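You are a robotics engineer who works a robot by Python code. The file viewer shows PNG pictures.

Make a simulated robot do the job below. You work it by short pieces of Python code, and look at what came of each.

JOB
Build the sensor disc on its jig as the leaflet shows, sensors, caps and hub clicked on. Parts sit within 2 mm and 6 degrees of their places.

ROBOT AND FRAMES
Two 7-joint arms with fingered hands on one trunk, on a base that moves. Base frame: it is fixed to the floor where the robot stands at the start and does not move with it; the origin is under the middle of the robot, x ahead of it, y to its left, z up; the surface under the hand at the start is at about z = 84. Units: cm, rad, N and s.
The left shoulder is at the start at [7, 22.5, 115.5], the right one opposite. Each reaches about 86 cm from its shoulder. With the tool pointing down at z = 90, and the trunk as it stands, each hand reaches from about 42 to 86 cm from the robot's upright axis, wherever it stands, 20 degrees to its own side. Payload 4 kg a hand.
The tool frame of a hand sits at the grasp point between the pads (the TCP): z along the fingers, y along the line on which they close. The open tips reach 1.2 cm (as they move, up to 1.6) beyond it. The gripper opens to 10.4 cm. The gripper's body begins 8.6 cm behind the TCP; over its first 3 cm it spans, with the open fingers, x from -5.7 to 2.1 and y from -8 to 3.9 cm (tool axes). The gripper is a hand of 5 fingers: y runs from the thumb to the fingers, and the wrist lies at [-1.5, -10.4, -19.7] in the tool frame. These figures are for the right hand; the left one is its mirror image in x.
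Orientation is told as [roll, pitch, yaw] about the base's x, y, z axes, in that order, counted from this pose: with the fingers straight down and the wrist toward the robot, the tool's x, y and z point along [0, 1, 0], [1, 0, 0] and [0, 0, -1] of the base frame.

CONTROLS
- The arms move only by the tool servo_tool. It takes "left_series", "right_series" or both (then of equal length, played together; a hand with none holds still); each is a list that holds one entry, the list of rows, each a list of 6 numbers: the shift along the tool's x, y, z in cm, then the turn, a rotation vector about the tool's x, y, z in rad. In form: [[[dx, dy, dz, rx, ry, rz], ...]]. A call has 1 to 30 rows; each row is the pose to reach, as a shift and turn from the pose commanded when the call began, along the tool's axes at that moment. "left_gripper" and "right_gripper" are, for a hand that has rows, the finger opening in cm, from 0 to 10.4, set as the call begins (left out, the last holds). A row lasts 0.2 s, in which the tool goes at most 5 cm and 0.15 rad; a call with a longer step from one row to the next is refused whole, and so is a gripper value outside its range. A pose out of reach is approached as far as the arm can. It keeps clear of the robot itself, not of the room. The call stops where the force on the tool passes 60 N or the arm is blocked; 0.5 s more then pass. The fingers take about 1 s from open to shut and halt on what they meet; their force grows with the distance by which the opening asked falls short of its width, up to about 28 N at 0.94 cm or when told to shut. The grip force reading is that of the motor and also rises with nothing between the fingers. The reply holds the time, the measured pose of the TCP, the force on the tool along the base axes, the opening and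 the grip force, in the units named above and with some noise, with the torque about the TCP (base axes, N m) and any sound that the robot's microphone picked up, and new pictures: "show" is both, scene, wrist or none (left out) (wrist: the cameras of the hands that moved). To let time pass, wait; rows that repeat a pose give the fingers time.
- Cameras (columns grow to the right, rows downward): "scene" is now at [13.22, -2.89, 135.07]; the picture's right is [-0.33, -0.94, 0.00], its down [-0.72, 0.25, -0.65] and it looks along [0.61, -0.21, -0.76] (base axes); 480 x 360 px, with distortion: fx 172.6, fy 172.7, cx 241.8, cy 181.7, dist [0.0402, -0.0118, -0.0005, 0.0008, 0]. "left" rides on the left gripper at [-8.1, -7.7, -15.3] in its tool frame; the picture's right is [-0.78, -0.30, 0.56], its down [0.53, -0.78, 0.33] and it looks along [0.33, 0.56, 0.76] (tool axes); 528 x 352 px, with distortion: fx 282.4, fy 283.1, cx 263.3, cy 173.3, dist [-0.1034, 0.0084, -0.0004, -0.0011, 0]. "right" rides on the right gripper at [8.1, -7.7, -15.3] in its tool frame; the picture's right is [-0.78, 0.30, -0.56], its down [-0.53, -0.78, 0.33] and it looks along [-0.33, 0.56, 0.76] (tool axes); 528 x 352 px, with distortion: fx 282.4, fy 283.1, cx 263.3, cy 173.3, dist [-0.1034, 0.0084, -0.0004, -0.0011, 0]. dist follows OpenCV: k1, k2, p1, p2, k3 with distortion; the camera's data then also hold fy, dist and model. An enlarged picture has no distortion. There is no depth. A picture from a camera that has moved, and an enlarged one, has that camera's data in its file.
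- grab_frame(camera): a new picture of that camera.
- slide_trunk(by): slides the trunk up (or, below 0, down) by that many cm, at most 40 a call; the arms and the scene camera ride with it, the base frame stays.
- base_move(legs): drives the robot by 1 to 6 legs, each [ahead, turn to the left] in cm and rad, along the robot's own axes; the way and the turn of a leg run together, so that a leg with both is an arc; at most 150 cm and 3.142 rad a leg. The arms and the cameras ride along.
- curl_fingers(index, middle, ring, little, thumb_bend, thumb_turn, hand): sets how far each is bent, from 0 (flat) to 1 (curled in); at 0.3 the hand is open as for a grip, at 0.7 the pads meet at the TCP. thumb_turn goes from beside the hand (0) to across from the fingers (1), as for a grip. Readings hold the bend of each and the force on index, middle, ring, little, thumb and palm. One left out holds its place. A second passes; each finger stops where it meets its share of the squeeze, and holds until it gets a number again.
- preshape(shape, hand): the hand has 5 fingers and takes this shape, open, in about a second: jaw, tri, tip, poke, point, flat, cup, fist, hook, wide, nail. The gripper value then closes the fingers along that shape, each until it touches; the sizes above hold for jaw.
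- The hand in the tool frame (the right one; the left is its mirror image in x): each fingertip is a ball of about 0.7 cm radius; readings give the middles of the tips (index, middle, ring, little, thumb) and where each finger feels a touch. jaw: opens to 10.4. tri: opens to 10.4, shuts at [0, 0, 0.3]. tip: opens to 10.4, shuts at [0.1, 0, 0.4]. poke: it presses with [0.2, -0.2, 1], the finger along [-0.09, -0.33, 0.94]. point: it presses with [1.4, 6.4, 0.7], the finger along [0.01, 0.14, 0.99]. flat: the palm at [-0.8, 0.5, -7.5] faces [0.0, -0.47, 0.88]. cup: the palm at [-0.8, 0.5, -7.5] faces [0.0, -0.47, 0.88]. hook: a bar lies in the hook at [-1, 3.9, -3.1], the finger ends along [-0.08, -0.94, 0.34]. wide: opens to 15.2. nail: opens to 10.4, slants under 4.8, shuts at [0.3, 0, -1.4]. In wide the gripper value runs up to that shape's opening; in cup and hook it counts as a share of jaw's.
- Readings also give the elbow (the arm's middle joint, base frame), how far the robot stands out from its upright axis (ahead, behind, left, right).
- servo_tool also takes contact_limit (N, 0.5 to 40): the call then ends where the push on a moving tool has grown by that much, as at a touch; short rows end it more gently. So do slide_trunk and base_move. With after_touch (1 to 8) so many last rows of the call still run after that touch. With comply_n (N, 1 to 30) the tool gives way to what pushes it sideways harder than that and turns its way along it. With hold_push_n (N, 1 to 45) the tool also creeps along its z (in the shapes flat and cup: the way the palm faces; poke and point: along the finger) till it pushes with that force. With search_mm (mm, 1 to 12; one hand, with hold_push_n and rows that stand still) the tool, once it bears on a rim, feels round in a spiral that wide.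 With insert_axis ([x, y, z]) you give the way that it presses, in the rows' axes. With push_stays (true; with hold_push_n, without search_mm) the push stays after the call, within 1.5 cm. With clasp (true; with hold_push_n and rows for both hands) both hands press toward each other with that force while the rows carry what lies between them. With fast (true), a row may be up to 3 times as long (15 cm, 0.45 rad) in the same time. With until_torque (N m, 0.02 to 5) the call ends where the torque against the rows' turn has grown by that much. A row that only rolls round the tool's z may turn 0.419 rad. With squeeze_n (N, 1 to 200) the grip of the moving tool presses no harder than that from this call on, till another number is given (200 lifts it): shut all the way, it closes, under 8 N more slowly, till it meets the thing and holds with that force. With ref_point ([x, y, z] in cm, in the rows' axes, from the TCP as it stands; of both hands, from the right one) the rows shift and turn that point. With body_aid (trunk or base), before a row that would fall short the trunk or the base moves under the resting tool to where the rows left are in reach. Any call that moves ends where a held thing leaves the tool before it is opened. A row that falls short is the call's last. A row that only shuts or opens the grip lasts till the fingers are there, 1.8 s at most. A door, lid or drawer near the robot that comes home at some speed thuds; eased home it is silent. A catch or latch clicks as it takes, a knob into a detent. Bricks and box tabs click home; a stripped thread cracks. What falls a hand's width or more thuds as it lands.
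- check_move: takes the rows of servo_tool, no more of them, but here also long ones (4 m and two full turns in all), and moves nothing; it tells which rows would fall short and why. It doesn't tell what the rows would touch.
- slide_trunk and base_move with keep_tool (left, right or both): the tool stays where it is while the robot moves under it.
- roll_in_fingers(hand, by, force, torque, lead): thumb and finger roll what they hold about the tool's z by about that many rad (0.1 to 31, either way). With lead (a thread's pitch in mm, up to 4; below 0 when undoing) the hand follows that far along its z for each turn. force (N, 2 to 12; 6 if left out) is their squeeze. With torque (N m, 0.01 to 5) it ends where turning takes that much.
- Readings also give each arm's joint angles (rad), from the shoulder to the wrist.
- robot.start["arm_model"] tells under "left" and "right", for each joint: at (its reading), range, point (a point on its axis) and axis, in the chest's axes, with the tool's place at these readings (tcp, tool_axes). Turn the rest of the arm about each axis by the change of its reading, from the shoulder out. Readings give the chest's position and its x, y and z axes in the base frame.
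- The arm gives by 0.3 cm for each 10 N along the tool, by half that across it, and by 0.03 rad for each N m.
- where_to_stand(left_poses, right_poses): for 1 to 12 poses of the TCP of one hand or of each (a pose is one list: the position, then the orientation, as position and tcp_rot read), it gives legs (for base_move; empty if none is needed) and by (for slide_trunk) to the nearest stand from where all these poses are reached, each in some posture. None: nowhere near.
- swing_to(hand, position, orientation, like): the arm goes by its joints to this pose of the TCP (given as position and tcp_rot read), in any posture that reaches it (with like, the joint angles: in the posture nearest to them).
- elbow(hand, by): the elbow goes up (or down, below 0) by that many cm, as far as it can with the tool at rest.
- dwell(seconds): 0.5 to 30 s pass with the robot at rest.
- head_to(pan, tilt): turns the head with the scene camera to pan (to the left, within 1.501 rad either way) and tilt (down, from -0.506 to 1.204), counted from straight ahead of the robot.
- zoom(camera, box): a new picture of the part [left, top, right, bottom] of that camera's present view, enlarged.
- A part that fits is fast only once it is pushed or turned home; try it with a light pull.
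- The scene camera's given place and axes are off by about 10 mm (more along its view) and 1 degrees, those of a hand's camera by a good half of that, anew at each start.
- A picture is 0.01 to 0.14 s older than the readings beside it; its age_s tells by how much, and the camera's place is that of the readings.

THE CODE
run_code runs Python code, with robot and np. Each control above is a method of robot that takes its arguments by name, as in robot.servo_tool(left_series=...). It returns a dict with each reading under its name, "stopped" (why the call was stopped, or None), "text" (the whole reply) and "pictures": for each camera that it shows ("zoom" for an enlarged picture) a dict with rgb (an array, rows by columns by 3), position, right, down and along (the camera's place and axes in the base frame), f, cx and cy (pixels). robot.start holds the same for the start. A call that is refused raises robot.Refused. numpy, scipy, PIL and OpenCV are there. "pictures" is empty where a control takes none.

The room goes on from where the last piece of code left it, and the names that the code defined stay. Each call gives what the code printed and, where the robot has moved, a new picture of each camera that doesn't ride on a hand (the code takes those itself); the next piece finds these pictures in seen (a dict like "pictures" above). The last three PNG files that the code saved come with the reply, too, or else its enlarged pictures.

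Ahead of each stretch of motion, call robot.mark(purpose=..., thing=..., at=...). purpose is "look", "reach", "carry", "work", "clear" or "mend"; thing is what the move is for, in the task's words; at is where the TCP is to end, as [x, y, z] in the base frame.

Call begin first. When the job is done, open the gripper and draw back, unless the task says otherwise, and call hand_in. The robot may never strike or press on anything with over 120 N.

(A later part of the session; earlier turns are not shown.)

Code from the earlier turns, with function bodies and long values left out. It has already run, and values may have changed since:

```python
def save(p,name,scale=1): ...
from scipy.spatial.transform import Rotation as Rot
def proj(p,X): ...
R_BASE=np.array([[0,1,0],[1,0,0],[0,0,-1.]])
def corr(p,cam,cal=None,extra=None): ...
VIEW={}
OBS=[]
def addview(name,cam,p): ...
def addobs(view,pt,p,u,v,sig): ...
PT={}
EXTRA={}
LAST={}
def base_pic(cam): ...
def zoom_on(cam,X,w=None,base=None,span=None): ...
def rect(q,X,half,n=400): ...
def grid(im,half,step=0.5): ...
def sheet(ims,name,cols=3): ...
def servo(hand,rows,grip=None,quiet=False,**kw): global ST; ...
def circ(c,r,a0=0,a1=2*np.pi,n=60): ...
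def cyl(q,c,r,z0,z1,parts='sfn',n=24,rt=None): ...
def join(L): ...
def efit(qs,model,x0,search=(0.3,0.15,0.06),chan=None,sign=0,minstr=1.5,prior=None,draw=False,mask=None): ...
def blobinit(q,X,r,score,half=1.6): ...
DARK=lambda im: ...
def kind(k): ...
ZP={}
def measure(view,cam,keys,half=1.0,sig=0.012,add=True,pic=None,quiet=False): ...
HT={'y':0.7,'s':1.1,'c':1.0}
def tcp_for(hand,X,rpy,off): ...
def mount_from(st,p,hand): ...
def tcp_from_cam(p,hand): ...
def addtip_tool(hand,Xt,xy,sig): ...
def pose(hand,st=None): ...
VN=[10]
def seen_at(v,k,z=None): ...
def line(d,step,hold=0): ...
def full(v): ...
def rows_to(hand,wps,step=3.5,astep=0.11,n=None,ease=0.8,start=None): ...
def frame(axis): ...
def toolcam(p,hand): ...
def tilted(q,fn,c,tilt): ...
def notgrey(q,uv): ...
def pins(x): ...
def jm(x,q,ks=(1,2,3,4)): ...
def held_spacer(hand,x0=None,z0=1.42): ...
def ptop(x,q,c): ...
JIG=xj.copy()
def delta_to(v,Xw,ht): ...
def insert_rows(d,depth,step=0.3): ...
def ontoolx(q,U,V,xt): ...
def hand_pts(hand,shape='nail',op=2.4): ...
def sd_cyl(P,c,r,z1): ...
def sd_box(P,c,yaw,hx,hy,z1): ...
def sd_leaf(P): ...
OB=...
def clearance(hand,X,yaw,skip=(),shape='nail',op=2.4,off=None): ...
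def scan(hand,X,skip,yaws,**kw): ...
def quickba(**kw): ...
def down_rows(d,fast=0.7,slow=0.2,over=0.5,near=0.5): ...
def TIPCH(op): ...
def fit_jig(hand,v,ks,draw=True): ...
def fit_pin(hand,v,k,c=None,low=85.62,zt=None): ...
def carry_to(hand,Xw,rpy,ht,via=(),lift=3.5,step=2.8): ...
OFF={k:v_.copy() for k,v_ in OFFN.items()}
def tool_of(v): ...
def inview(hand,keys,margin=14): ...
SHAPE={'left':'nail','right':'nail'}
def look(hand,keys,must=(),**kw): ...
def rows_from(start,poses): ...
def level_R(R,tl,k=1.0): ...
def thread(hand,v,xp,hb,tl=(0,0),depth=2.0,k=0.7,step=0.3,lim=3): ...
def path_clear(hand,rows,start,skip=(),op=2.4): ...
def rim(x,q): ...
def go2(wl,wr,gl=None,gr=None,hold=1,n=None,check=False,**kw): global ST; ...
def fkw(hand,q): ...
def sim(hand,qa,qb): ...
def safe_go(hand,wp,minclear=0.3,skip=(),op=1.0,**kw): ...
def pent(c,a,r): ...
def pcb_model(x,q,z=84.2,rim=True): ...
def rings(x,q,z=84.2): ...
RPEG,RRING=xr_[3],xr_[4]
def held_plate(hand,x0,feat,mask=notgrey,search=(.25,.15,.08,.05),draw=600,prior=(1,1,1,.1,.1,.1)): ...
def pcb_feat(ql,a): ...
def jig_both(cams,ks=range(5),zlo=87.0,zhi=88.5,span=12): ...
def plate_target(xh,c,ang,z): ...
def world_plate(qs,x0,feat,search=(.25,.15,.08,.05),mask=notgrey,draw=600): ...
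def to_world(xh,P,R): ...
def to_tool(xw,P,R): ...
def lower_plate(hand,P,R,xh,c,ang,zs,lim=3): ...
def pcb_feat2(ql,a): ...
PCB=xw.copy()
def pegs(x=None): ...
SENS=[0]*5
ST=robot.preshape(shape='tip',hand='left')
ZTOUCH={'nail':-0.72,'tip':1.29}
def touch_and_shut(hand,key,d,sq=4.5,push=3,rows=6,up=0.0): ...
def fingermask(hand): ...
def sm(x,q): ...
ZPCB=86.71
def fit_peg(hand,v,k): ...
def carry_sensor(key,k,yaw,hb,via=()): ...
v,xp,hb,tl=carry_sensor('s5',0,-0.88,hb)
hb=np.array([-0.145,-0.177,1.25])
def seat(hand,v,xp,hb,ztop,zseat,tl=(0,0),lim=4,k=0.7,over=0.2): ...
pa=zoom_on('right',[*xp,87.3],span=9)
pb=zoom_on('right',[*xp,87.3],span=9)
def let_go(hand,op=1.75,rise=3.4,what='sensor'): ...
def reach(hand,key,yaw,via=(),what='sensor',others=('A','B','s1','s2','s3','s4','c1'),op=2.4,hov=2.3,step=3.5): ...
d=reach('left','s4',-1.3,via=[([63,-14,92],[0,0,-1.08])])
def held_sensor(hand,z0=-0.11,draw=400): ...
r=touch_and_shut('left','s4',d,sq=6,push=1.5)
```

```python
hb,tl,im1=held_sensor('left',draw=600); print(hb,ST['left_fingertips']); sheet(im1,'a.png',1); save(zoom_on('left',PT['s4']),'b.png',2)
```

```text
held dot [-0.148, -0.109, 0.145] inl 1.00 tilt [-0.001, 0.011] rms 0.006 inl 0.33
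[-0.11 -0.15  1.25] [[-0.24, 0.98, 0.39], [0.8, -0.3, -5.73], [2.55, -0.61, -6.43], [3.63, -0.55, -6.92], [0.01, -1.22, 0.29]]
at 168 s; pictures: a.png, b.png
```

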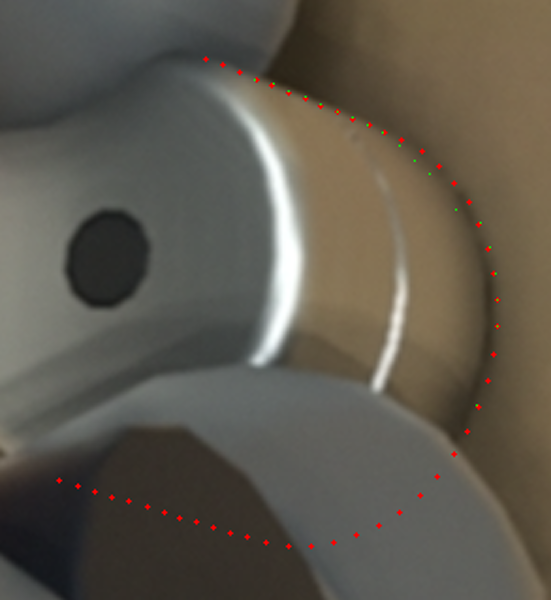

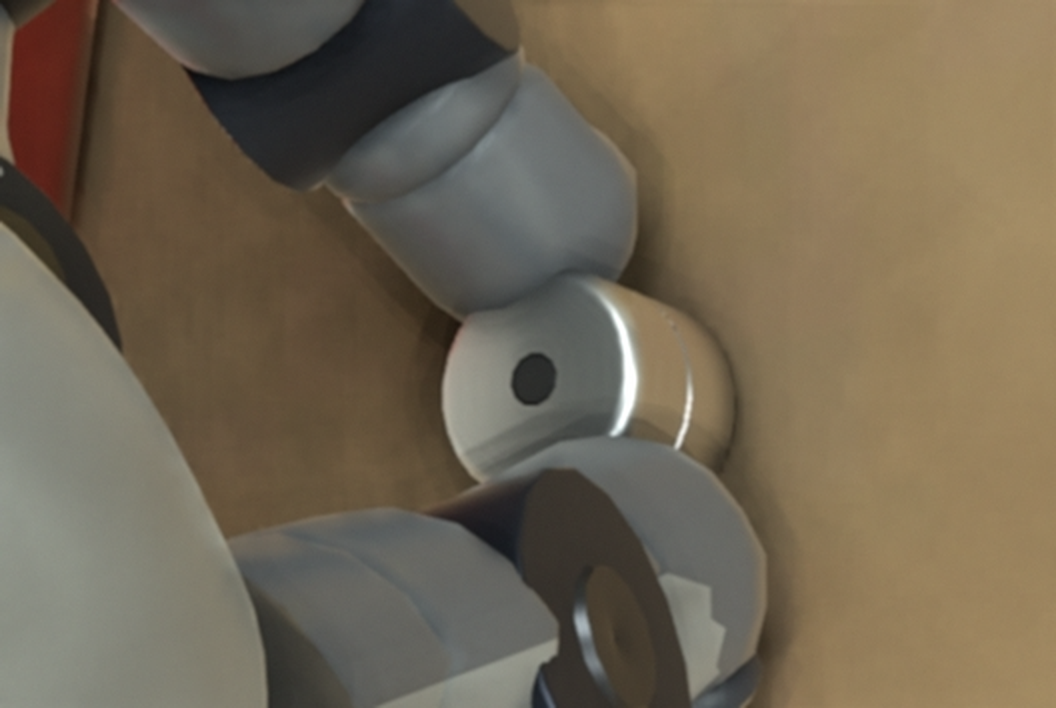

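```python
v,xp,hb,tl=carry_sensor('s4',4,-1.17,hb)
```

```text
17 rows; least clearance (0.99, 'P1', 17)
t 172.2 left [57.55, -24.24, 90.13] [-0.004, -0.002, -1.173] F [-0.1, -0.3, 0.8] T [0.03, -0.01, -0.01] open 0.84 grip 5.4 ff [5.9, 0.0, 0.1, 0.1, 6.0, 0.1] stopped None
    left_touch: [[-0.11, 0.61, 0.4], -, -, -, [-0.08, -0.72, 0.33]] | left joints allow a turn about the tool's z of: [2.967, -2.793]
held dot [-0.131, -0.14, 0.144] inl 1.00 tilt [0.022, -0.008] rms 0.007 inl 0.42
[-0.13 -0.13  1.25]
peg [ 57.74 -23.99] d [ 0.16 -0.01] rms 0.007 inl 0.58
[ 0.44 -0.02  1.62]
at 172 s; pictures: scene, a.png, b.png
```

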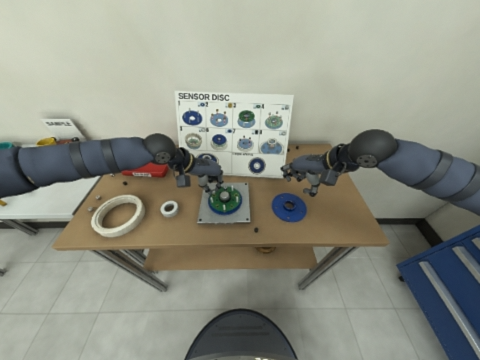

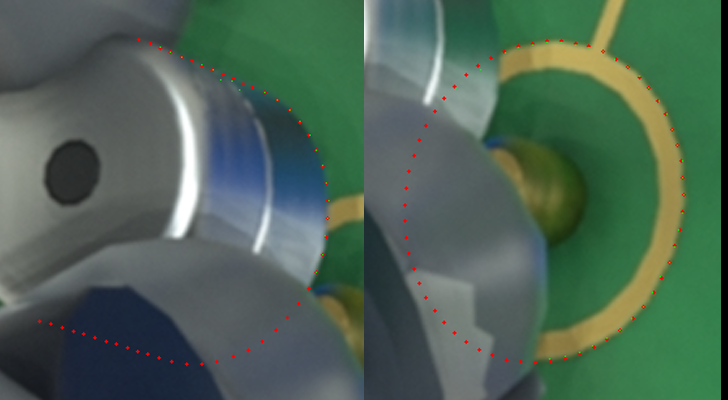

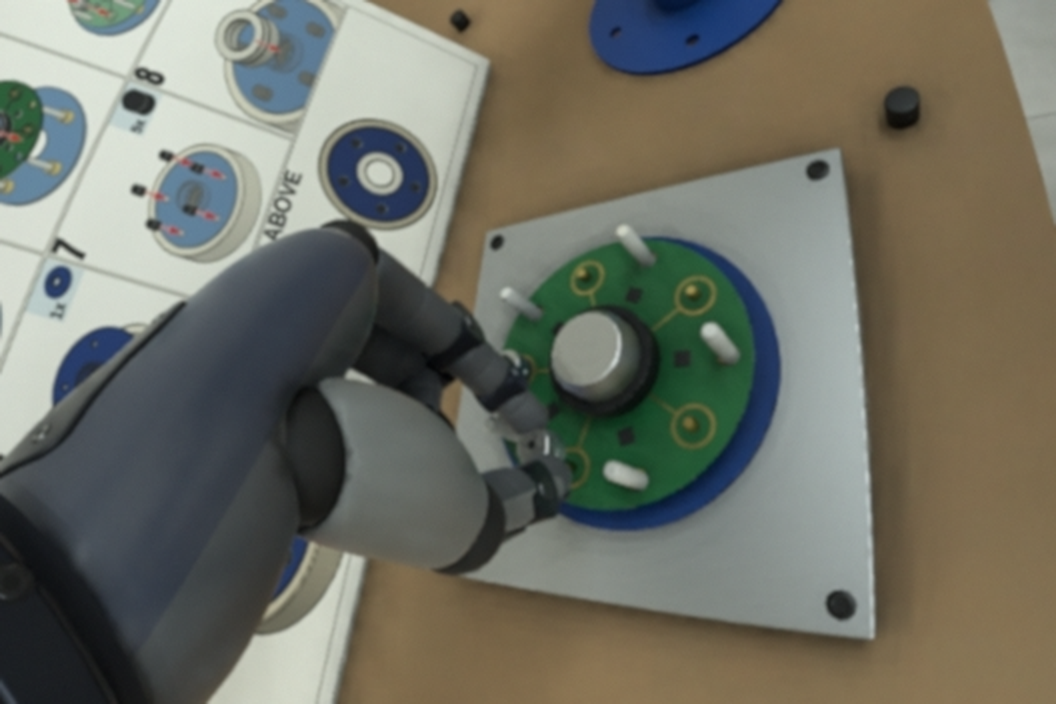

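```python
r=seat('left',v,xp,hb,87.3,ZPCB,tl)
save(zoom_on('left',[*xp,87.3]),'a.png',1)
assert 'snap' in r['text']
SENS[4]=1
let_go('left')
d=reach('left','s1',-0.35,via=[([62,-10,93],[0,0,-0.9]),([69,8,93],[0,0,-0.5])])
base_pic('scene'); save(zoom_on('scene',[*JIG[:2],87]),'b.png',1)
```

```text
t 175.3 left [57.99, -24.02, 88.05] [-0.006, 0.005, -1.177] F [-0.9, -0.4, 1.8] T [-0.07, -0.01, -0.02] open 0.68 grip 6.1 ff [7.3, 0.0, 0.1, 0.1, 6.0, 0.1] stopped stopped in row 11 (left hand): the force on the tool changed by as much as was asked; the commanded pose now lies on the row's line, as far along as the tool got
    left_touch: [[-0.11, 0.7, 0.63], -, -, -, [-0.17, -0.69, 0.32]] | left joints allow a turn about the tool's z of: [2.967, -2.793] | heard: snap | stopped in row 11 (left hand): the force on the tool changed by as much as was asked; the commanded pose now lies on the row's line, as far along as the tool got
bottom at [ 57.59 -23.96  86.73] over the seat by 0.02 (reading 0.09)
18 rows; least clearance (1.61, 'P1', 1)
t 181.6 left [75.12, 16.22, 87.44] [-0.003, 0.002, -0.352] F [0.4, -0.1, 0.7] T [-0.01, 0.0, -0.03] open 2.27 grip 0.1 ff [0.0, 0.0, 0.0, 0.0, 0.0, 0.0] stopped None
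    left joints allow a turn about the tool's z of: [0.524, -2.094]
s1 [0.09 0.06 2.24] seen off by [0.02 0.01 0.  ]
at 182 s; pictures: scene, a.png, c.png, b.png
```

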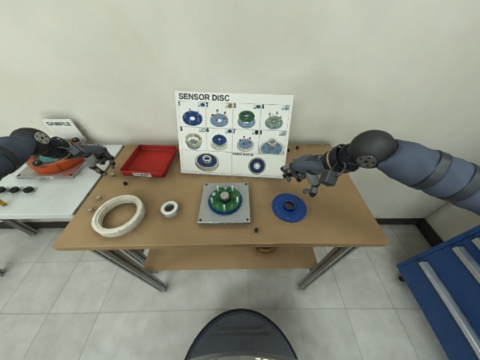

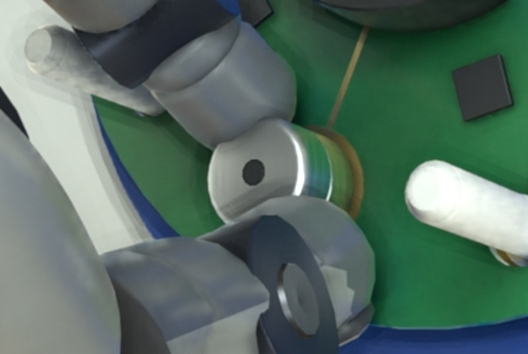

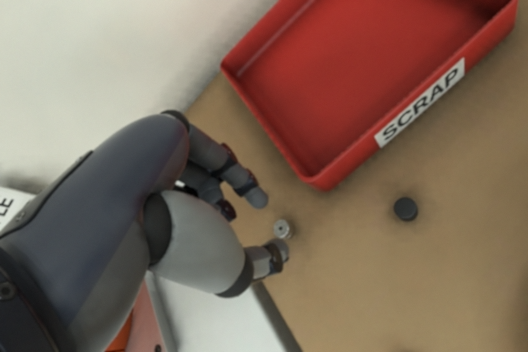

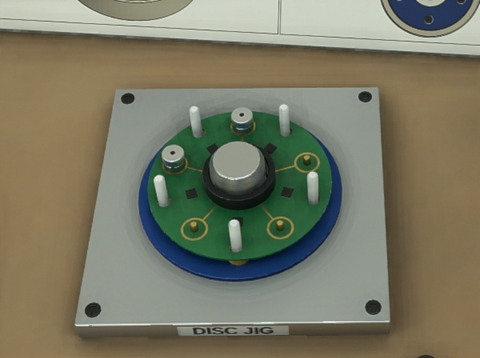

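```python
def update_pcb():
    global PCB
    qs=[]
    base_pic('scene'); VN[0]+=1; vs='S%d'%VN[0]; measure(vs,'scene',['A','B','C','D'],quiet=True); qs.append(('scene',vs,zoom_on('scene',[*JIG[:2],86.8])))
    vr,_=look('right',['B','C','c2'],quiet=True); qs.append(('right',vr,zoom_on('right',[*JIG[:2],86.8],span=12))); quickba()
    def f(ql,a):
        az=np.arctan2(*(-ql['position'][:2])[::-1])
        return join([circ([*h,0],RRING,n=24) for k,h in enumerate(pent([0,0],a-np.pi/5,RPEG)) if not SENS[k]]+[circ([0,0,0],5.32,az-1.9,az+1.9,60),cyl(ql,[0,0],2.08,0,0.95,'n',n=30)])
    x,im=world_plate([corr(p,c,extra=EXTRA[w]) for c,w,p in qs],PCB,f,search=(.2,.1,.06,.04),mask=None); PCB=x; return im
r=touch_and_shut('left','s1',d,sq=6,push=1.5)
assert 0.6<r['left_opening']<1.3
hb,tl,im1=held_sensor('left'); print(hb)
update_pcb()
v,xp,hb,tl=carry_sensor('s1',1,-0.55,hb,via=[([69,7,92.5],[0,0,-.4]),([61,-14,92.8],[0,0,-.5])])
```

```text
L52 s1 [76.87 15.19  0.14] d [ 1.9  -1.14] rms 9.000 inl 0.00
Traceback (most recent call last):
  File "code84", line 11, in <module>
    r=touch_and_shut('left','s1',d,sq=6,push=1.5)
  File "code74", line 7, in touch_and_shut
    assert ob,'part not seen'
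           ^^
AssertionError: part not seen
at 184 s; pictures: scene, 643_zoom.png
```

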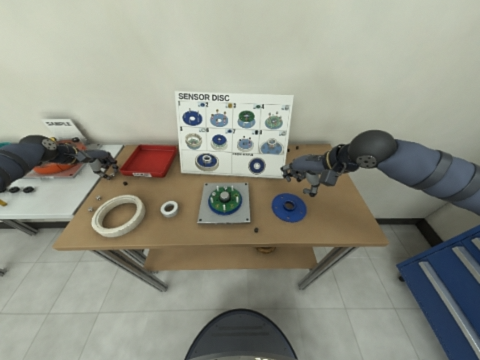

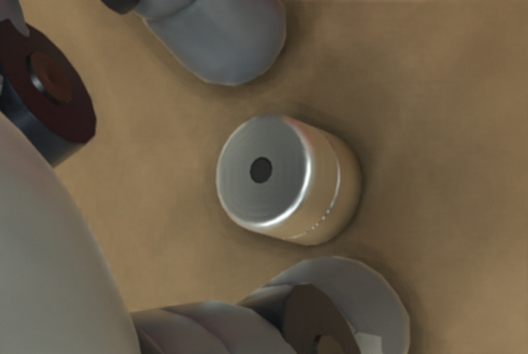

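```python
_m=measure
def measure(view,cam,keys,**kw):
    ims=[]
    if view not in VIEW: addview(view,cam,LAST[cam])
    for k in keys:
        if kind(k)!='s': ims+=_m(view,cam,[k],**kw); continue
        p=zoom_on(cam,PT[k]); q=corr(p,cam); X=blobinit(q,PT[k],.14,DARK,0.5)
        x,rms,inl,im=efit(q,lambda x,q:circ([x[0],x[1],X[2]],x[2],n=30),[X[0],X[1],.145],search=(.07,.05,.04),draw=200)
        u,v=proj(q,[x[0],x[1],X[2]])[0]; dist=np.linalg.norm(X-q['position'])
        OBS[:]=[ob for ob in OBS if not(ob[0]==view and ob[1]==k)]
        if inl>0.7 and 0.12<x[2]<0.17: addobs(view,k,p,u,v,np.hypot(.012/dist,0.3/p['f']))
        else: print('no dot',k,x,inl)
        ims+=im
    return ims
def shut(hand,key,sq=4.5,push=3,rows=6):
    zt_=ZTOUCH[SHAPE[hand]]
    v,ims=look(hand,[],must=[key],quiet=True); P_,R_=pose(hand)
    ob=[o for o in OBS if o[0]==v and o[1]==key]
    assert ob,'part not seen'
    q=corr(VIEW[v][1],hand); dr=ob[0][2]*q['right']+ob[0][3]*q['down']+q['along']; zt=P_[2]-zt_+HT[key[0]]
    X=q['position']+dr*(zt-q['position'][2])/dr[2]; e=R_.T@(X-P_)-OFF[hand]; print('TCP',P_,'off-centre',e[:2],'touch',ST.get(hand+'_touch'),ST['stopped'] is not None)
    assert abs(P_[2]-84-zt_)<0.35 and np.abs(e[:2]).max()<0.4,'not as expected'
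    return servo(hand,[[e[0],e[1],0,0,0,0]]*rows,grip=0,squeeze_n=sq,hold_push_n=push)
def touch_and_shut(hand,key,d,**kw):
    servo(hand,down_rows(d),contact_limit=2,quiet=True); return shut(hand,key,**kw)
r=shut('left','s1',sq=6,push=1.5)
assert 0.6<r['left_opening']<1.3
hb,tl,im1=held_sensor('left'); print(hb)
update_pcb()
v,xp,hb,tl=carry_sensor('s1',1,-0.55,hb,via=[([69,7,92.5],[0,0,-.4]),([61,-14,92.8],[0,0,-.5])])
```

```text
TCP [75.16 16.26 85.26] off-centre [ 0.04 -0.04] touch [[-0.35, 2.08, 1.33], None, None, None, None] True
t 185.8 left [74.96, 16.39, 85.26] [-0.001, 0.0, -0.352] F [-0.3, 0.0, 1.3] T [0.0, -0.02, 0.01] open 0.5 grip 5.8 ff [7.3, 0.0, 0.1, 0.0, 6.6, 0.0] stopped None
    left_mean force: [-0.19, 0.0, 1.41] | left_touch: [[-0.1, 0.57, 0.57], -, -, -, [-0.04, -0.62, 0.41]] | right_mean force: [-0.03, -0.14, -0.04] | left joints allow a turn about the tool's z of: [0.524, -2.094]
Traceback (most recent call last):
  File "code85", line 28, in <module>
    assert 0.6<r['left_opening']<1.3
           ^^^^^^^^^^^^^^^^^^^^^^^^^
AssertionError
at 186 s; pictures: scene, 647_zoom.png
```

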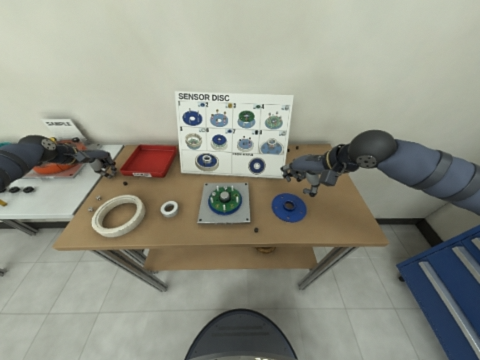

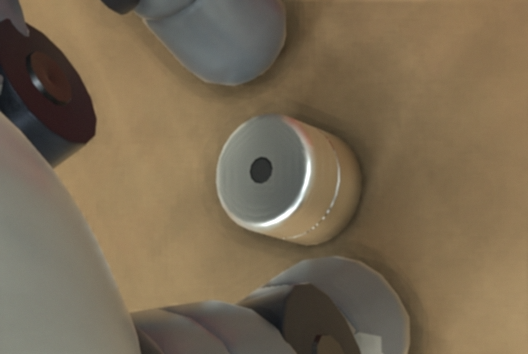

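```python
def gripped(hand): f=ST[hand+'_finger forces']; return f[0]>2 and f[4]>2
hb,tl,im1=held_sensor('left'); print(hb); sheet(im1,'c.png',1)
assert gripped('left') and np.abs(hb[:2]+.12).max()<0.2 and np.linalg.norm(tl)<0.1
update_pcb()
v,xp,hb,tl=carry_sensor('s1',1,-0.55,hb,via=[([69,7,92.5],[0,0,-.4]),([61,-14,92.8],[0,0,-.5])])
```

```text
held dot [-0.15, -0.147, 0.143] inl 1.00 tilt [0.05, -0.038] rms 0.007 inl 0.42
[-0.09 -0.11  1.25]
world plate [56.017, -27.784, 86.743, 0.523, 0.002, -0.001] rms 0.014 inl 0.57
28 rows; least clearance (1.11, 'P3', 28)
t 192.0 left [57.29, -32.17, 90.02] [-0.001, 0.004, -0.54] F [-0.2, 0.0, -0.6] T [0.01, 0.0, 0.03] open 0.54 grip 6.5 ff [6.1, 0.1, 0.1, 0.1, 6.1, 0.0] stopped None
    left_touch: [[-0.07, 0.57, 0.47], -, -, -, [-0.08, -0.63, 0.31]] | left joints allow a turn about the tool's z of: [3.491, -2.269]
held dot [-0.133, -0.192, 0.141] inl 1.00 tilt [0.029, 0.006] rms 0.002 inl 0.46
[-0.18 -0.14  1.25]
peg [ 56.88 -31.77] d [0.02 0.01] rms 0.007 inl 0.68
[ 0.21 -0.28  1.51]
at 192 s; pictures: scene, c.png, a.png, b.png
```

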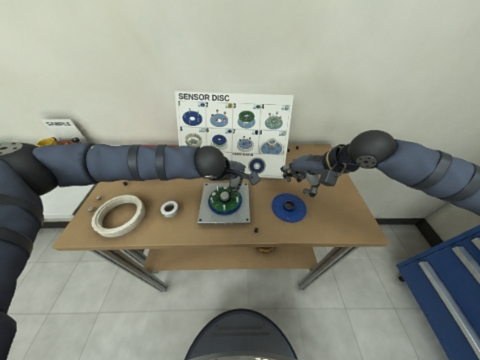

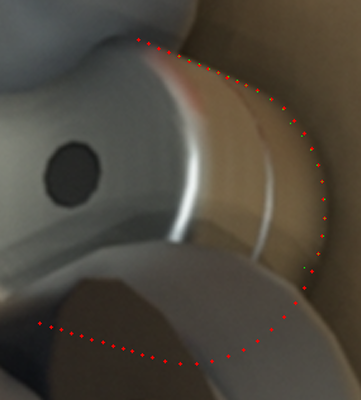

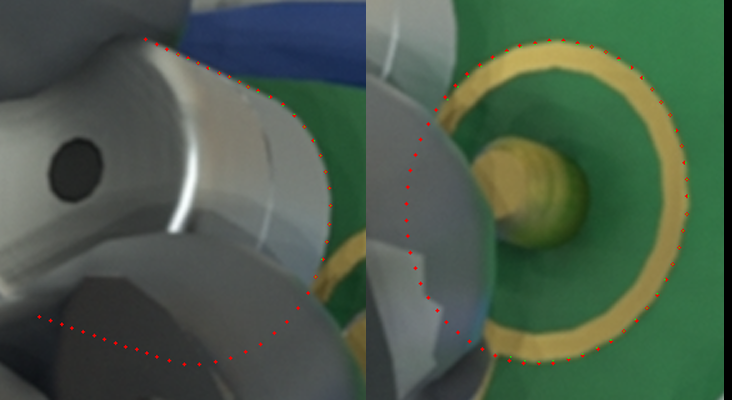

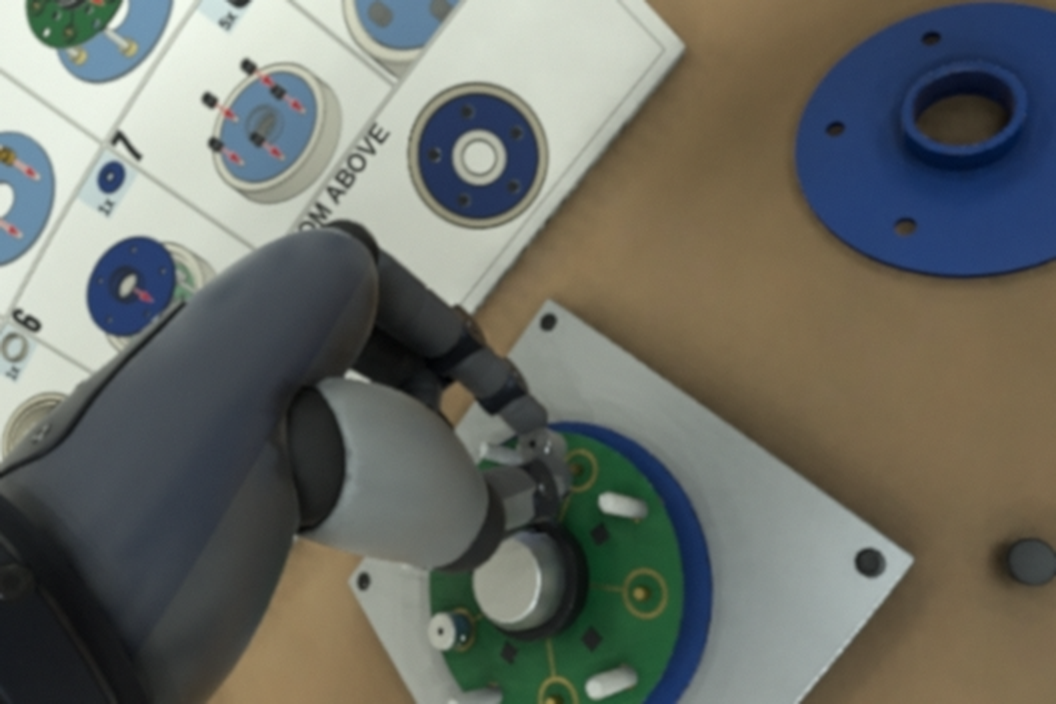

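```python
r=seat('left',v,xp,hb,87.3,ZPCB,tl)
save(zoom_on('left',[*xp,87.3]),'a.png',1)
assert 'snap' in r['text']
SENS[1]=1
let_go('left')
d=reach('left','s2',-0.7,via=[([59,-15,93],[0,0,-0.6]),([62,6,93],[0,0,-0.68])])
base_pic('scene'); save(zoom_on('scene',[*JIG[:2],87]),'b.png',1)
```

```text
t 195.0 left [56.99, -31.69, 87.93] [-0.006, 0.0, -0.541] F [0.2, 1.4, 2.3] T [0.01, 0.0, -0.01] open 0.48 grip 5.5 ff [6.6, 0.0, 0.0, 0.0, 6.4, 0.0] stopped stopped in row 11 (left hand): the force on the tool changed by as much as was asked; the commanded pose now lies on the row's line, as far along as the tool got
    left_touch: [[-0.21, 0.47, 0.59], -, -, -, [-0.05, -0.62, 0.37]] | left joints allow a turn about the tool's z of: [3.491, -2.269] | heard: snap | stopped in row 11 (left hand): the force on the tool changed by as much as was asked; the commanded pose now lies on the row's line, as far along as the tool got
bottom at [ 56.87 -31.85  86.9 ] over the seat by 0.19 (reading -0.03)
20 rows; least clearance (1.64, 'P2', 2)
t 201.8 left [63.66, 16.84, 87.33] [-0.005, -0.002, -0.704] F [0.1, 0.5, -0.3] T [-0.01, -0.01, -0.02] open 1.99 grip 0.1 ff [0.0, 0.0, 0.1, 0.0, 0.0, 0.0] stopped None
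    left joints allow a turn about the tool's z of: [1.396, -3.84]
s2 [ 0.05 -0.06  2.09] seen off by [ 0.06 -0.01  0.  ]
at 202 s; pictures: scene, a.png, c.png, b.png
```

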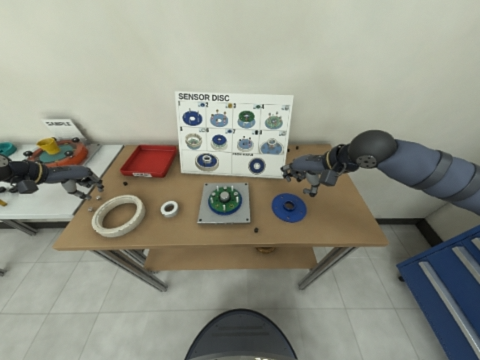

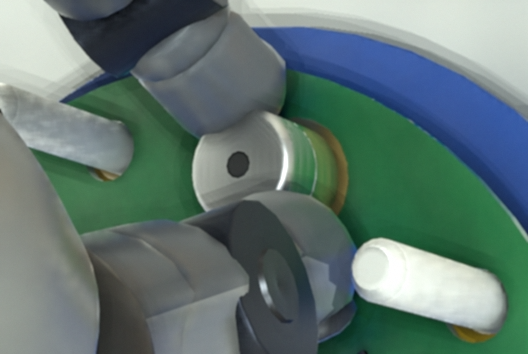

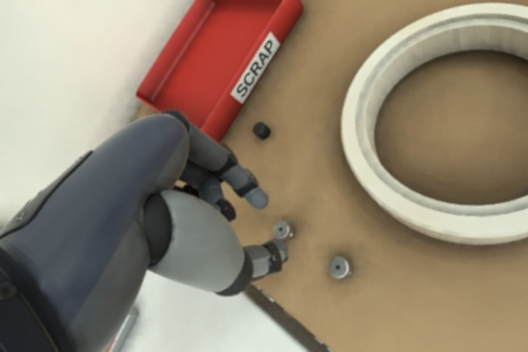

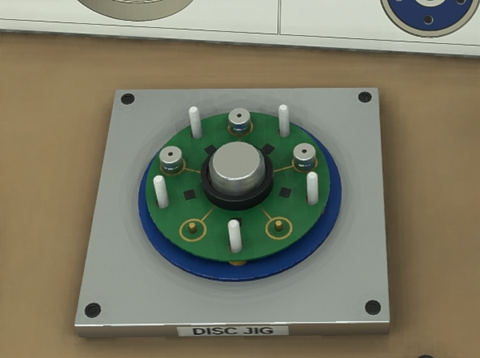

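```python
vring=[k for k in VIEW if k[0]=='L'][-1]; ZP[(vring,'ring')]=zoom_on('left',[54.3,6.5,86],span=15); print(vring,PT['c1'],ST['left_fingertips'])
r=touch_and_shut('left','s2',d,sq=6,push=1.5)
hb,tl,im1=held_sensor('left'); print(hb); sheet(im1,'c.png',1)
assert gripped('left') and np.abs(hb[:2]+.12).max()<0.2 and np.linalg.norm(tl)<0.1
update_pcb()
v,xp,hb,tl=carry_sensor('s2',2,-0.3,hb,via=[([61,7,92.5],[0,0,-.62]),([56,-14,92.8],[0,0,-.42])])
```

```text
L57 [69.6   9.97 85.02] [[-0.01, 1.96, 0.39], [0.89, -0.37, -4.71], [2.55, -0.67, -5.49], [3.58, -0.79, -6.25], [-0.03, -2.01, 0.31]]
TCP [63.55 17.18 85.19] off-centre [-0.04  0.01] touch [None, None, None, None, [-0.4, -2.29, 1.34]] True
t 206.2 left [63.66, 16.84, 85.24] [-0.005, -0.002, -0.702] F [-0.8, 0.8, 1.6] T [-0.01, 0.02, 0.04] open 0.69 grip 6.6 ff [7.3, 0.0, 0.0, 0.1, 6.4, 0.0] stopped None
    left_mean force: [-0.03, -0.18, 1.66] | left_touch: [[-0.09, 0.82, 0.54], -, -, -, [-0.18, -0.5, 0.31]] | right_mean force: [-0.11, -0.12, 0.4] | left joints allow a turn about the tool's z of: [1.222, -3.84]
held dot [-0.012, -0.15, 0.143] inl 1.00 tilt [0.062, -0.032] rms 0.007 inl 0.46
[-0.08  0.02  1.25]
world plate [56.005, -27.667, 86.731, 0.533, 0.002, -0.002] rms 0.012 inl 0.59
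26 rows; least clearance (1.09, 'P3', 26)
t 212.0 left [52.84, -29.89, 90.35] [0.0, 0.006, -0.305] F [-0.2, 0.6, 0.0] T [-0.01, 0.02, 0.0] open 0.56 grip 5.9 ff [6.0, 0.1, 0.0, 0.0, 6.1, 0.0] stopped None
    left_touch: [[0.01, 0.63, 0.49], -, -, -, [-0.02, -0.48, 0.4]] | left joints allow a turn about the tool's z of: [4.014, -1.745]
held dot [-0.036, -0.203, 0.142] inl 1.00 tilt [0.032, -0.013] rms 0.003 inl 0.42
[-0.18 -0.03  1.25]
peg [ 52.49 -29.74] d [-0.01 -0.  ] rms 0.006 inl 0.72
[ 0.25 -0.26  1.8 ]
at 212 s; pictures: scene, c.png, a.png, b.png
```

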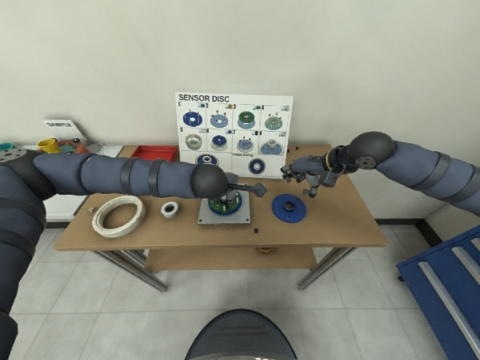

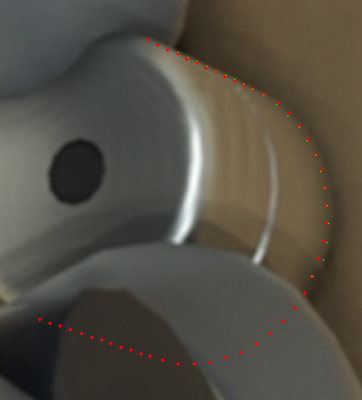

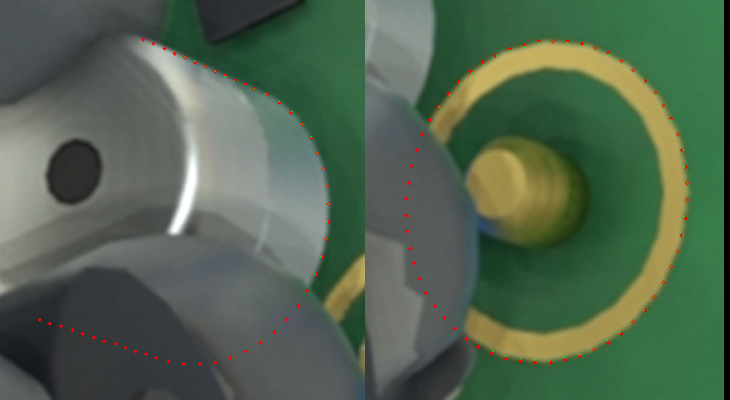

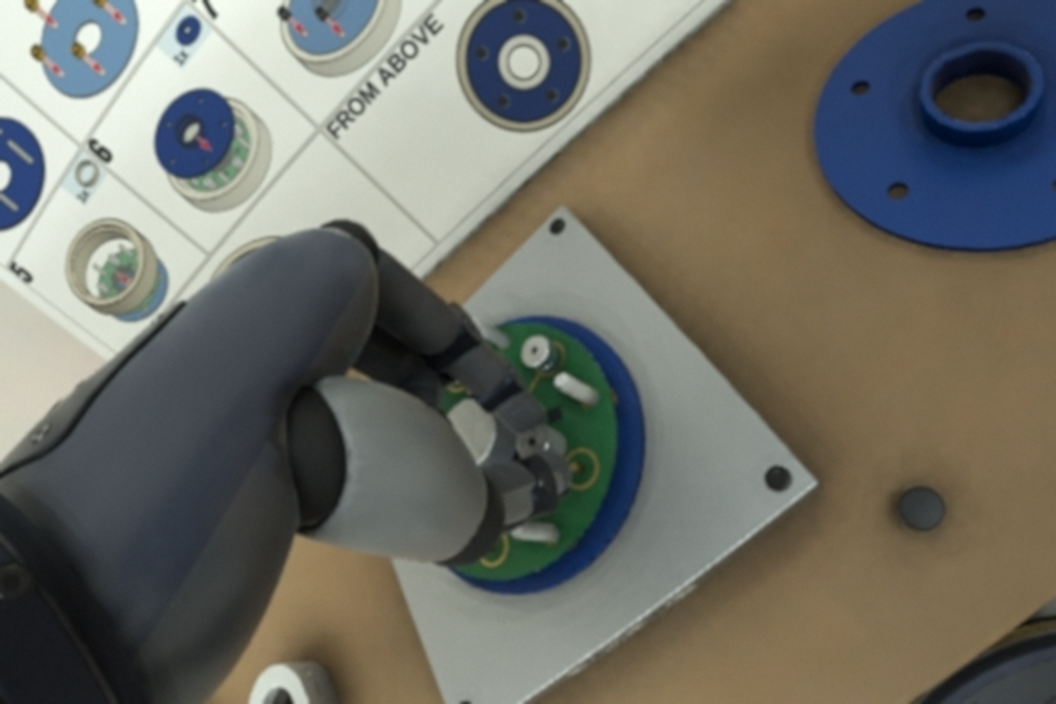

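```python
r=seat('left',v,xp,hb,87.3,ZPCB,tl)
save(zoom_on('left',[*xp,87.3]),'a.png',1)
assert 'snap' in r['text']
SENS[2]=1
let_go('left')
d=reach('left','s3',-0.9,via=[([54.5,-15,93],[0,0,-0.5]),([57,6,93],[0,0,-0.8])])
base_pic('scene'); save(zoom_on('scene',[*JIG[:2],87]),'b.png',1)
```

```text
t 215.0 left [52.53, -29.6, 87.98] [-0.015, 0.004, -0.297] F [-0.6, 0.3, 0.6] T [0.0, 0.02, 0.02] open 0.65 grip 6.1 ff [4.4, 0.0, 0.0, 0.0, 4.4, 0.0] stopped stopped in row 11 (left hand): the force on the tool changed by as much as was asked; the commanded pose now lies on the row's line, as far along as the tool got
    left_touch: [[-0.15, 0.71, 0.35], -, -, -, [0.03, -0.56, 0.26]] | left joints allow a turn about the tool's z of: [4.014, -1.745] | heard: snap | stopped in row 11 (left hand): the force on the tool changed by as much as was asked; the commanded pose now lies on the row's line, as far along as the tool got
bottom at [ 52.46 -29.67  86.66] over the seat by -0.05 (reading 0.02)
20 rows; least clearance (1.71, 's3', 20)
t 221.7 left [58.84, 17.47, 87.29] [0.0, -0.004, -0.903] F [0.2, -0.6, -0.2] T [0.02, -0.04, 0.01] open 2.31 grip 0.1 ff [0.1, 0.1, 0.0, 0.1, 0.1, 0.1] stopped None
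    left joints allow a turn about the tool's z of: [2.094, -3.665]
s3 [0.01 0.   2.06] seen off by [ 0.12 -0.02  0.  ]
at 222 s; pictures: scene, a.png, c.png, b.png
```

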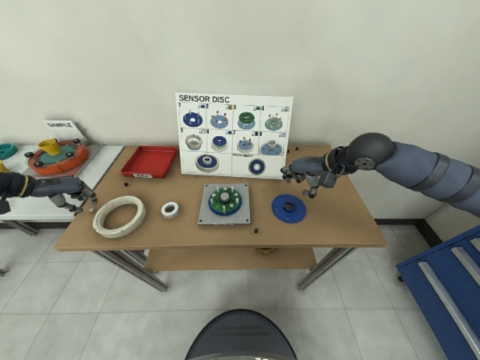

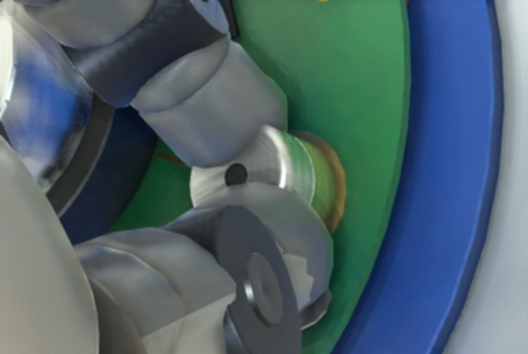

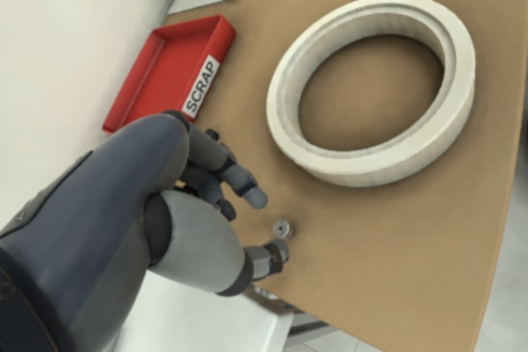

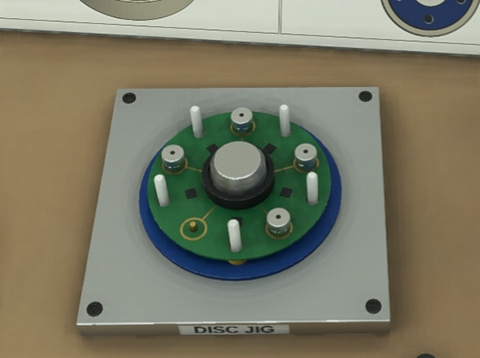

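```python
vring2=[k for k in VIEW if k[0]=='L'][-1]; ZP[(vring2,'ring')]=zoom_on('left',[54.3,6.5,86],span=15)
r=touch_and_shut('left','s3',d,sq=6,push=1.5)
hb,tl,im1=held_sensor('left'); print(hb); sheet(im1,'c.png',1)
assert gripped('left') and np.abs(hb[:2]+.12).max()<0.2 and np.linalg.norm(tl)<0.1
update_pcb()
print([(y,clearance('left',[*pegs()[3],86.71+.95],y,['G3'],shape='tip',op=1.6)) for y in (-1.6,-1.55,-1.5,-1.45)])
v,xp,hb,tl=carry_sensor('s3',3,-1.52,hb,via=[([57.5,9,92.5],[0,0,-1.02]),([55,-10,92.8],[0,0,-1.32])])
```

```text
TCP [58.86 17.53 85.37] off-centre [-0.04 -0.07] touch [None, None, None, None, [-0.37, -2.34, 1.21]] True
t 226.5 left [58.76, 17.5, 85.23] [0.0, -0.004, -0.903] F [0.7, -0.5, 0.2] T [0.05, 0.05, -0.04] open 1.03 grip 2.7 ff [2.9, 0.0, 0.1, 0.0, 3.0, 0.1] stopped None
    left_mean force: [-0.22, 0.18, 1.99] | left_touch: [[0.04, 0.68, 0.41], -, -, -, [0.03, -0.8, 0.43]] | right_mean force: [-0.02, 0.13, -0.12] | left joints allow a turn about the tool's z of: [2.094, -0.524]
held dot [-0.093, 0.007, 0.144] inl 1.00 tilt [0.05, -0.047] rms 0.009 inl 0.48
[ 0.06 -0.04  1.25]
world plate [55.988, -27.703, 86.752, 0.514, -0.002, -0.001] rms 0.013 inl 0.59
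[(-1.6, (0.13916592572632502, 'P4')), (-1.55, (0.26065914118332445, 'P4')), (-1.5, (0.25552852821966854, 'collar')), (-1.45, (0.17516000398961518, 'collar'))]
24 rows; least clearance (0.97, 'P4', 24)
t 231.8 left [53.12, -25.05, 90.2] [-0.005, -0.002, -1.515] F [0.7, 0.3, -0.3] T [-0.01, 0.0, 0.01] open 1.04 grip 2.9 ff [2.3, 0.1, 0.0, 0.1, 2.4, 0.0] stopped None
    left_touch: [[0.06, 0.6, 0.4], -, -, -, [0.07, -0.63, 0.32]] | left joints allow a turn about the tool's z of: [2.793, -2.967]
held dot [-0.086, 0.012, 0.144] inl 1.00 tilt [0.018, -0.014] rms 0.002 inl 0.46
[ 0.02 -0.08  1.25]
peg [ 52.99 -24.89] d [0.01 0.06] rms 0.007 inl 0.78
[-0.09 -0.1   1.71]
at 232 s; pictures: scene, c.png, a.png, b.png
```

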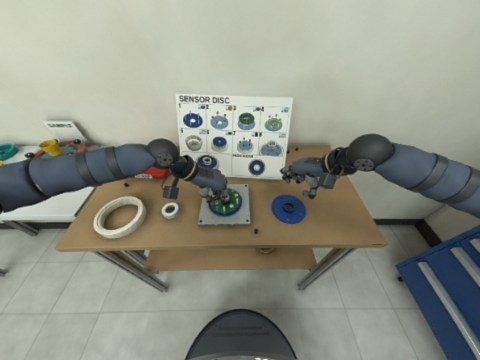

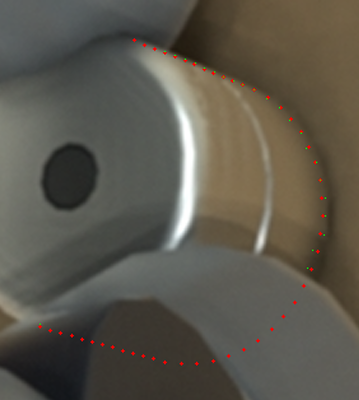

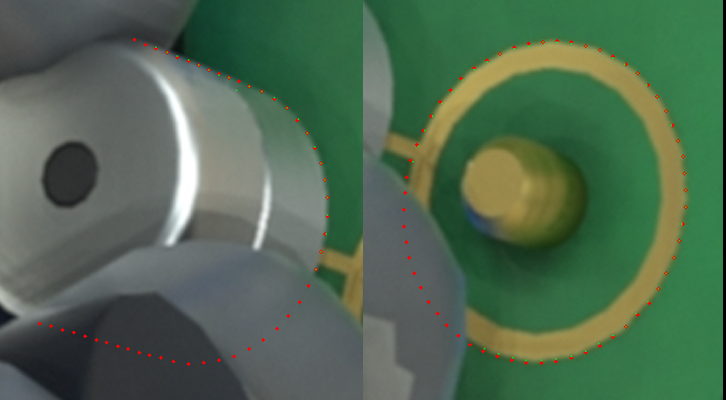

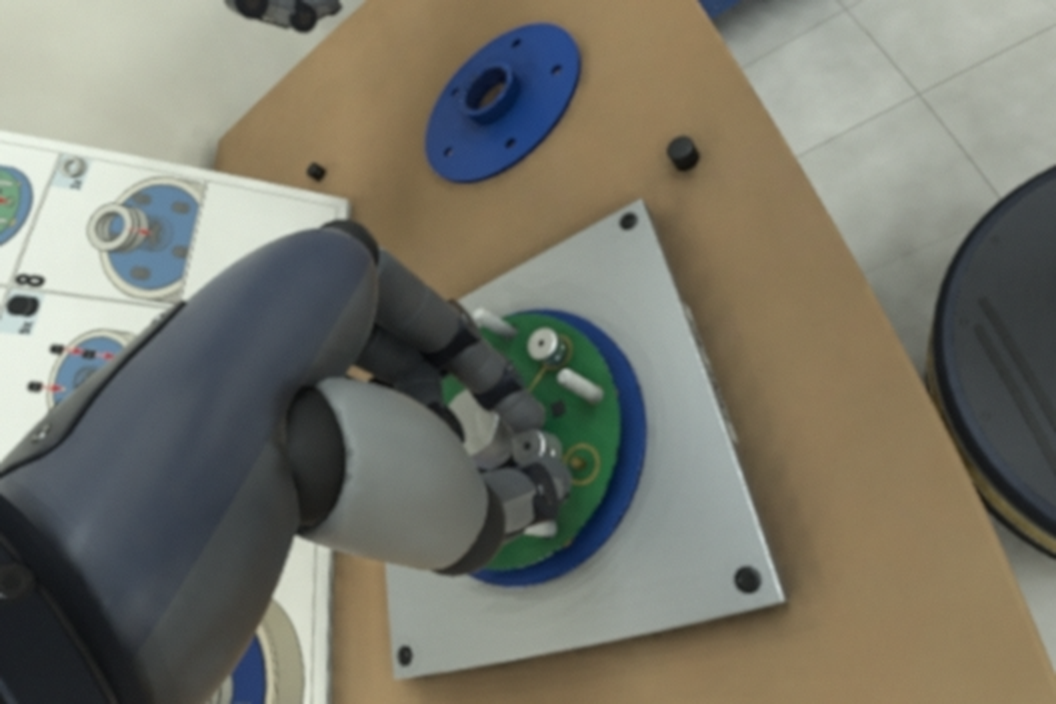

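```python
def seat(hand,v,xp,hb,ztop,zseat,tl=(0,0),lim=4,k=0.7,over=0.2,**kw):
    P,R=tool_of(v); Rg=level_R(R,tl,k); X0=P+R@hb
    at=lambda z:(np.array([xp[0],xp[1],z])-Rg@hb,Rg)
    z1=min(X0[2]-0.2,ztop+1.0); poses=[at(z1)]
    z=z1
    while z>zseat-over: z-=0.35 if z>ztop+0.45 else 0.15; poses.append(at(z))
    r=servo(hand,rows_from((P,R),poses),contact_limit=lim,**kw)
    P_,R_=pose(hand); X=P_+R_@hb; print('bottom at',X,'over the seat by %.2f'%(X[2]-zseat),'(reading %.2f)'%(r[hand+'_position'][2]+(R_@hb)[2]-zseat))
    return r
r=seat('left',v,xp,hb+[-.04,-.02,0],87.3,ZPCB,tl,grip=0,squeeze_n=6)
save(zoom_on('left',[*xp,87.3]),'a.png',1)
assert 'snap' in r['text']
SENS[3]=1
let_go('left')
qs=[corr(ZP[(w,'ring')],'left',extra=EXTRA[w]) for w in (vring,vring2)]
sheet([grid(rect(q,np.array([54.3,6.5,87.3]),9,650),9) for q in qs],'b.png',2); save(ZP[(vring2,'ring')],'c.png',2)
```

```text
t 234.8 left [53.12, -25.06, 87.88] [-0.003, 0.008, -1.516] F [-0.6, -0.2, 1.0] T [0.02, 0.02, 0.01] open 0.96 grip 4.5 ff [2.0, 0.1, 0.0, 0.0, 2.3, 0.1] stopped stopped in row 11 (left hand): the force on the tool changed by as much as was asked; the commanded pose now lies on the row's line, as far along as the tool got
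    left_touch: [[-0.07, 0.54, 0.27], -, -, -, [0.01, -0.53, 0.18]] | left joints allow a turn about the tool's z of: [2.793, -2.967] | heard: snap | stopped in row 11 (left hand): the force on the tool changed by as much as was asked; the commanded pose now lies on the row's line, as far along as the tool got
bottom at [ 52.98 -24.89  86.64] over the seat by -0.07 (reading -0.08)
at 237 s; pictures: scene, a.png, b.png, c.png
```

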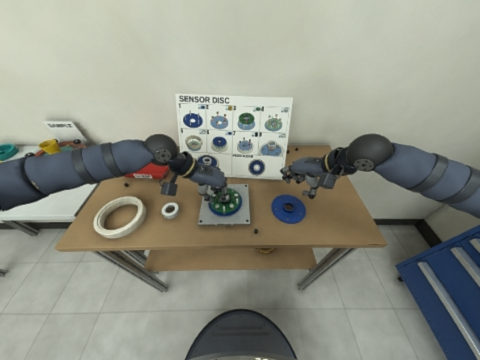

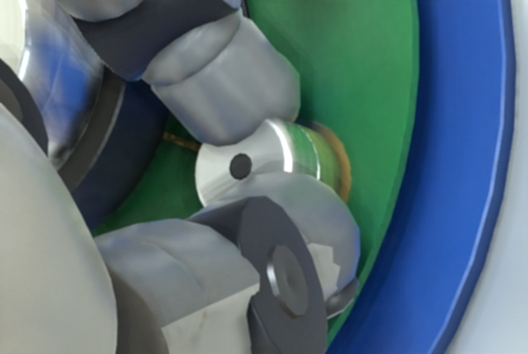

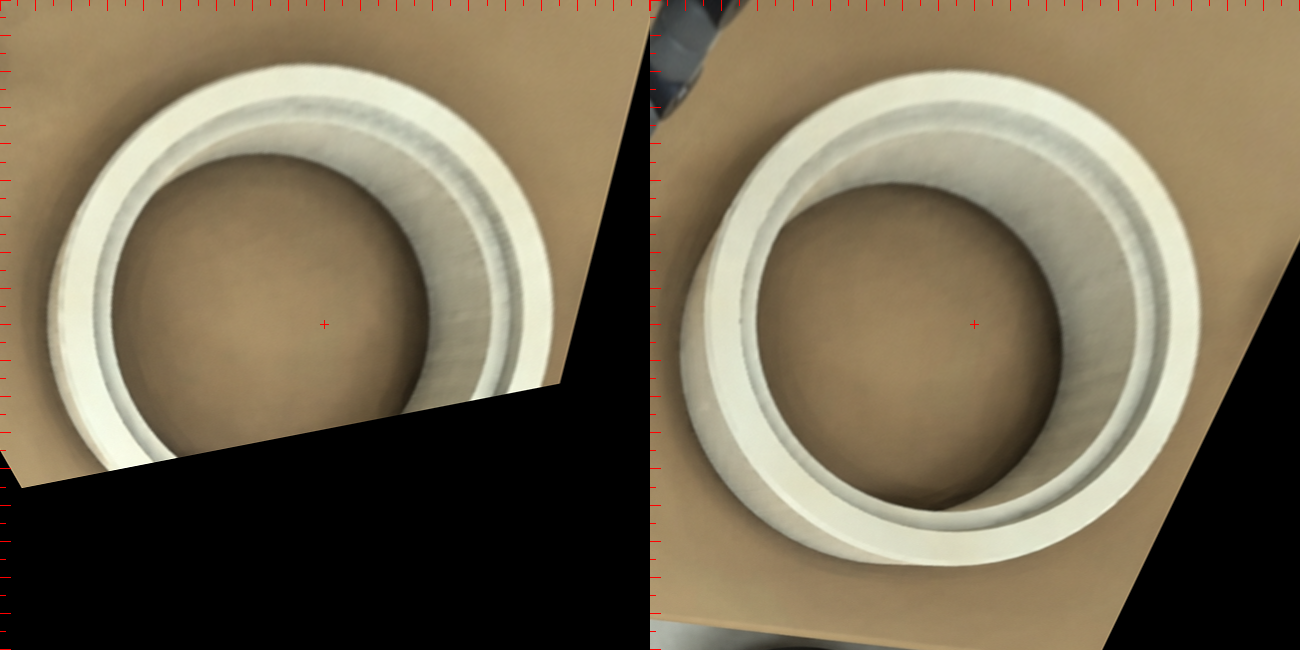

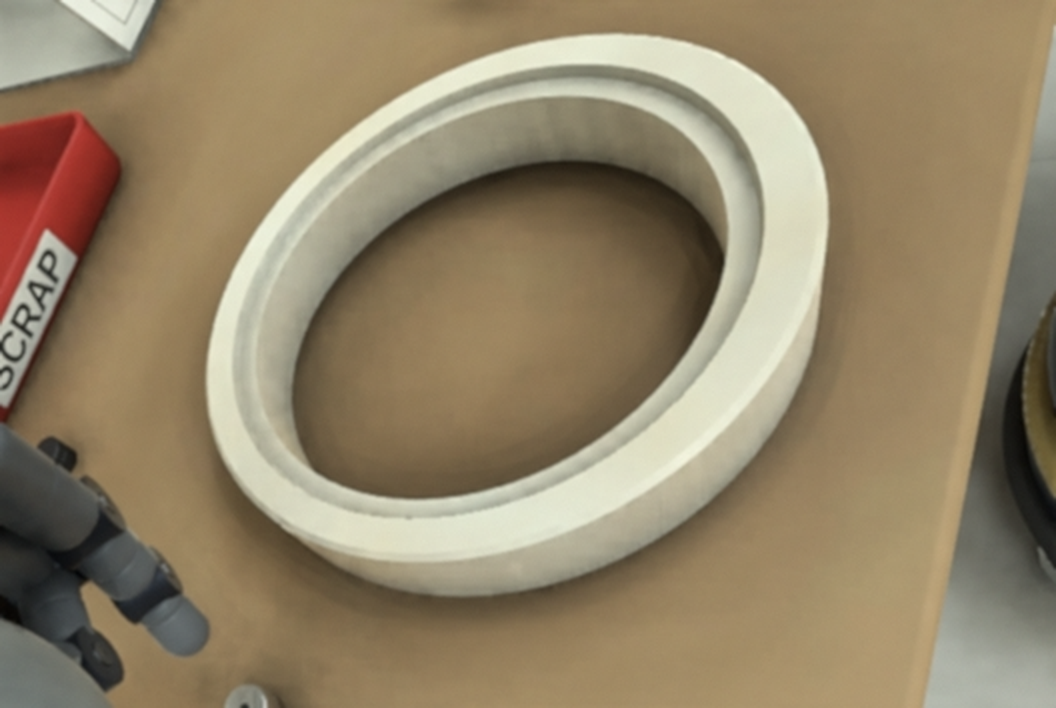

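```python
def ringm(x,q):
    az=np.arctan2(*(x[:2]-q['position'][:2])[::-1]); c=x[:2]
    return join([circ([*c,x[2]],x[3],az-1.9,az+1.9,50), circ([*c,x[2]],x[4],n=80), circ([*c,x[5]],x[6],n=80), circ([*c,x[7]],x[6],az-1.1,az+1.1,30), circ([*c,x[8]],x[3],az+np.pi-.7,az+np.pi+.7,20)])
xr,rms,inl,im=efit(qs,ringm,[54.6,6.85,87.1,6.95,6.08,86.75,5.48,84.4,84.0],search=(.3,.2,.1,.06),prior=[9]*8+[.2],draw=750,minstr=.8); print(xr.round(3).tolist(),rms,inl)
sheet(im,'a.png',2)
```

```text
[54.723, 6.705, 86.838, 7.026, 6.142, 86.527, 5.538, 84.349, 83.907] 0.008285778145459837 0.7961538461538461
at 237 s; pictures: a.png
```

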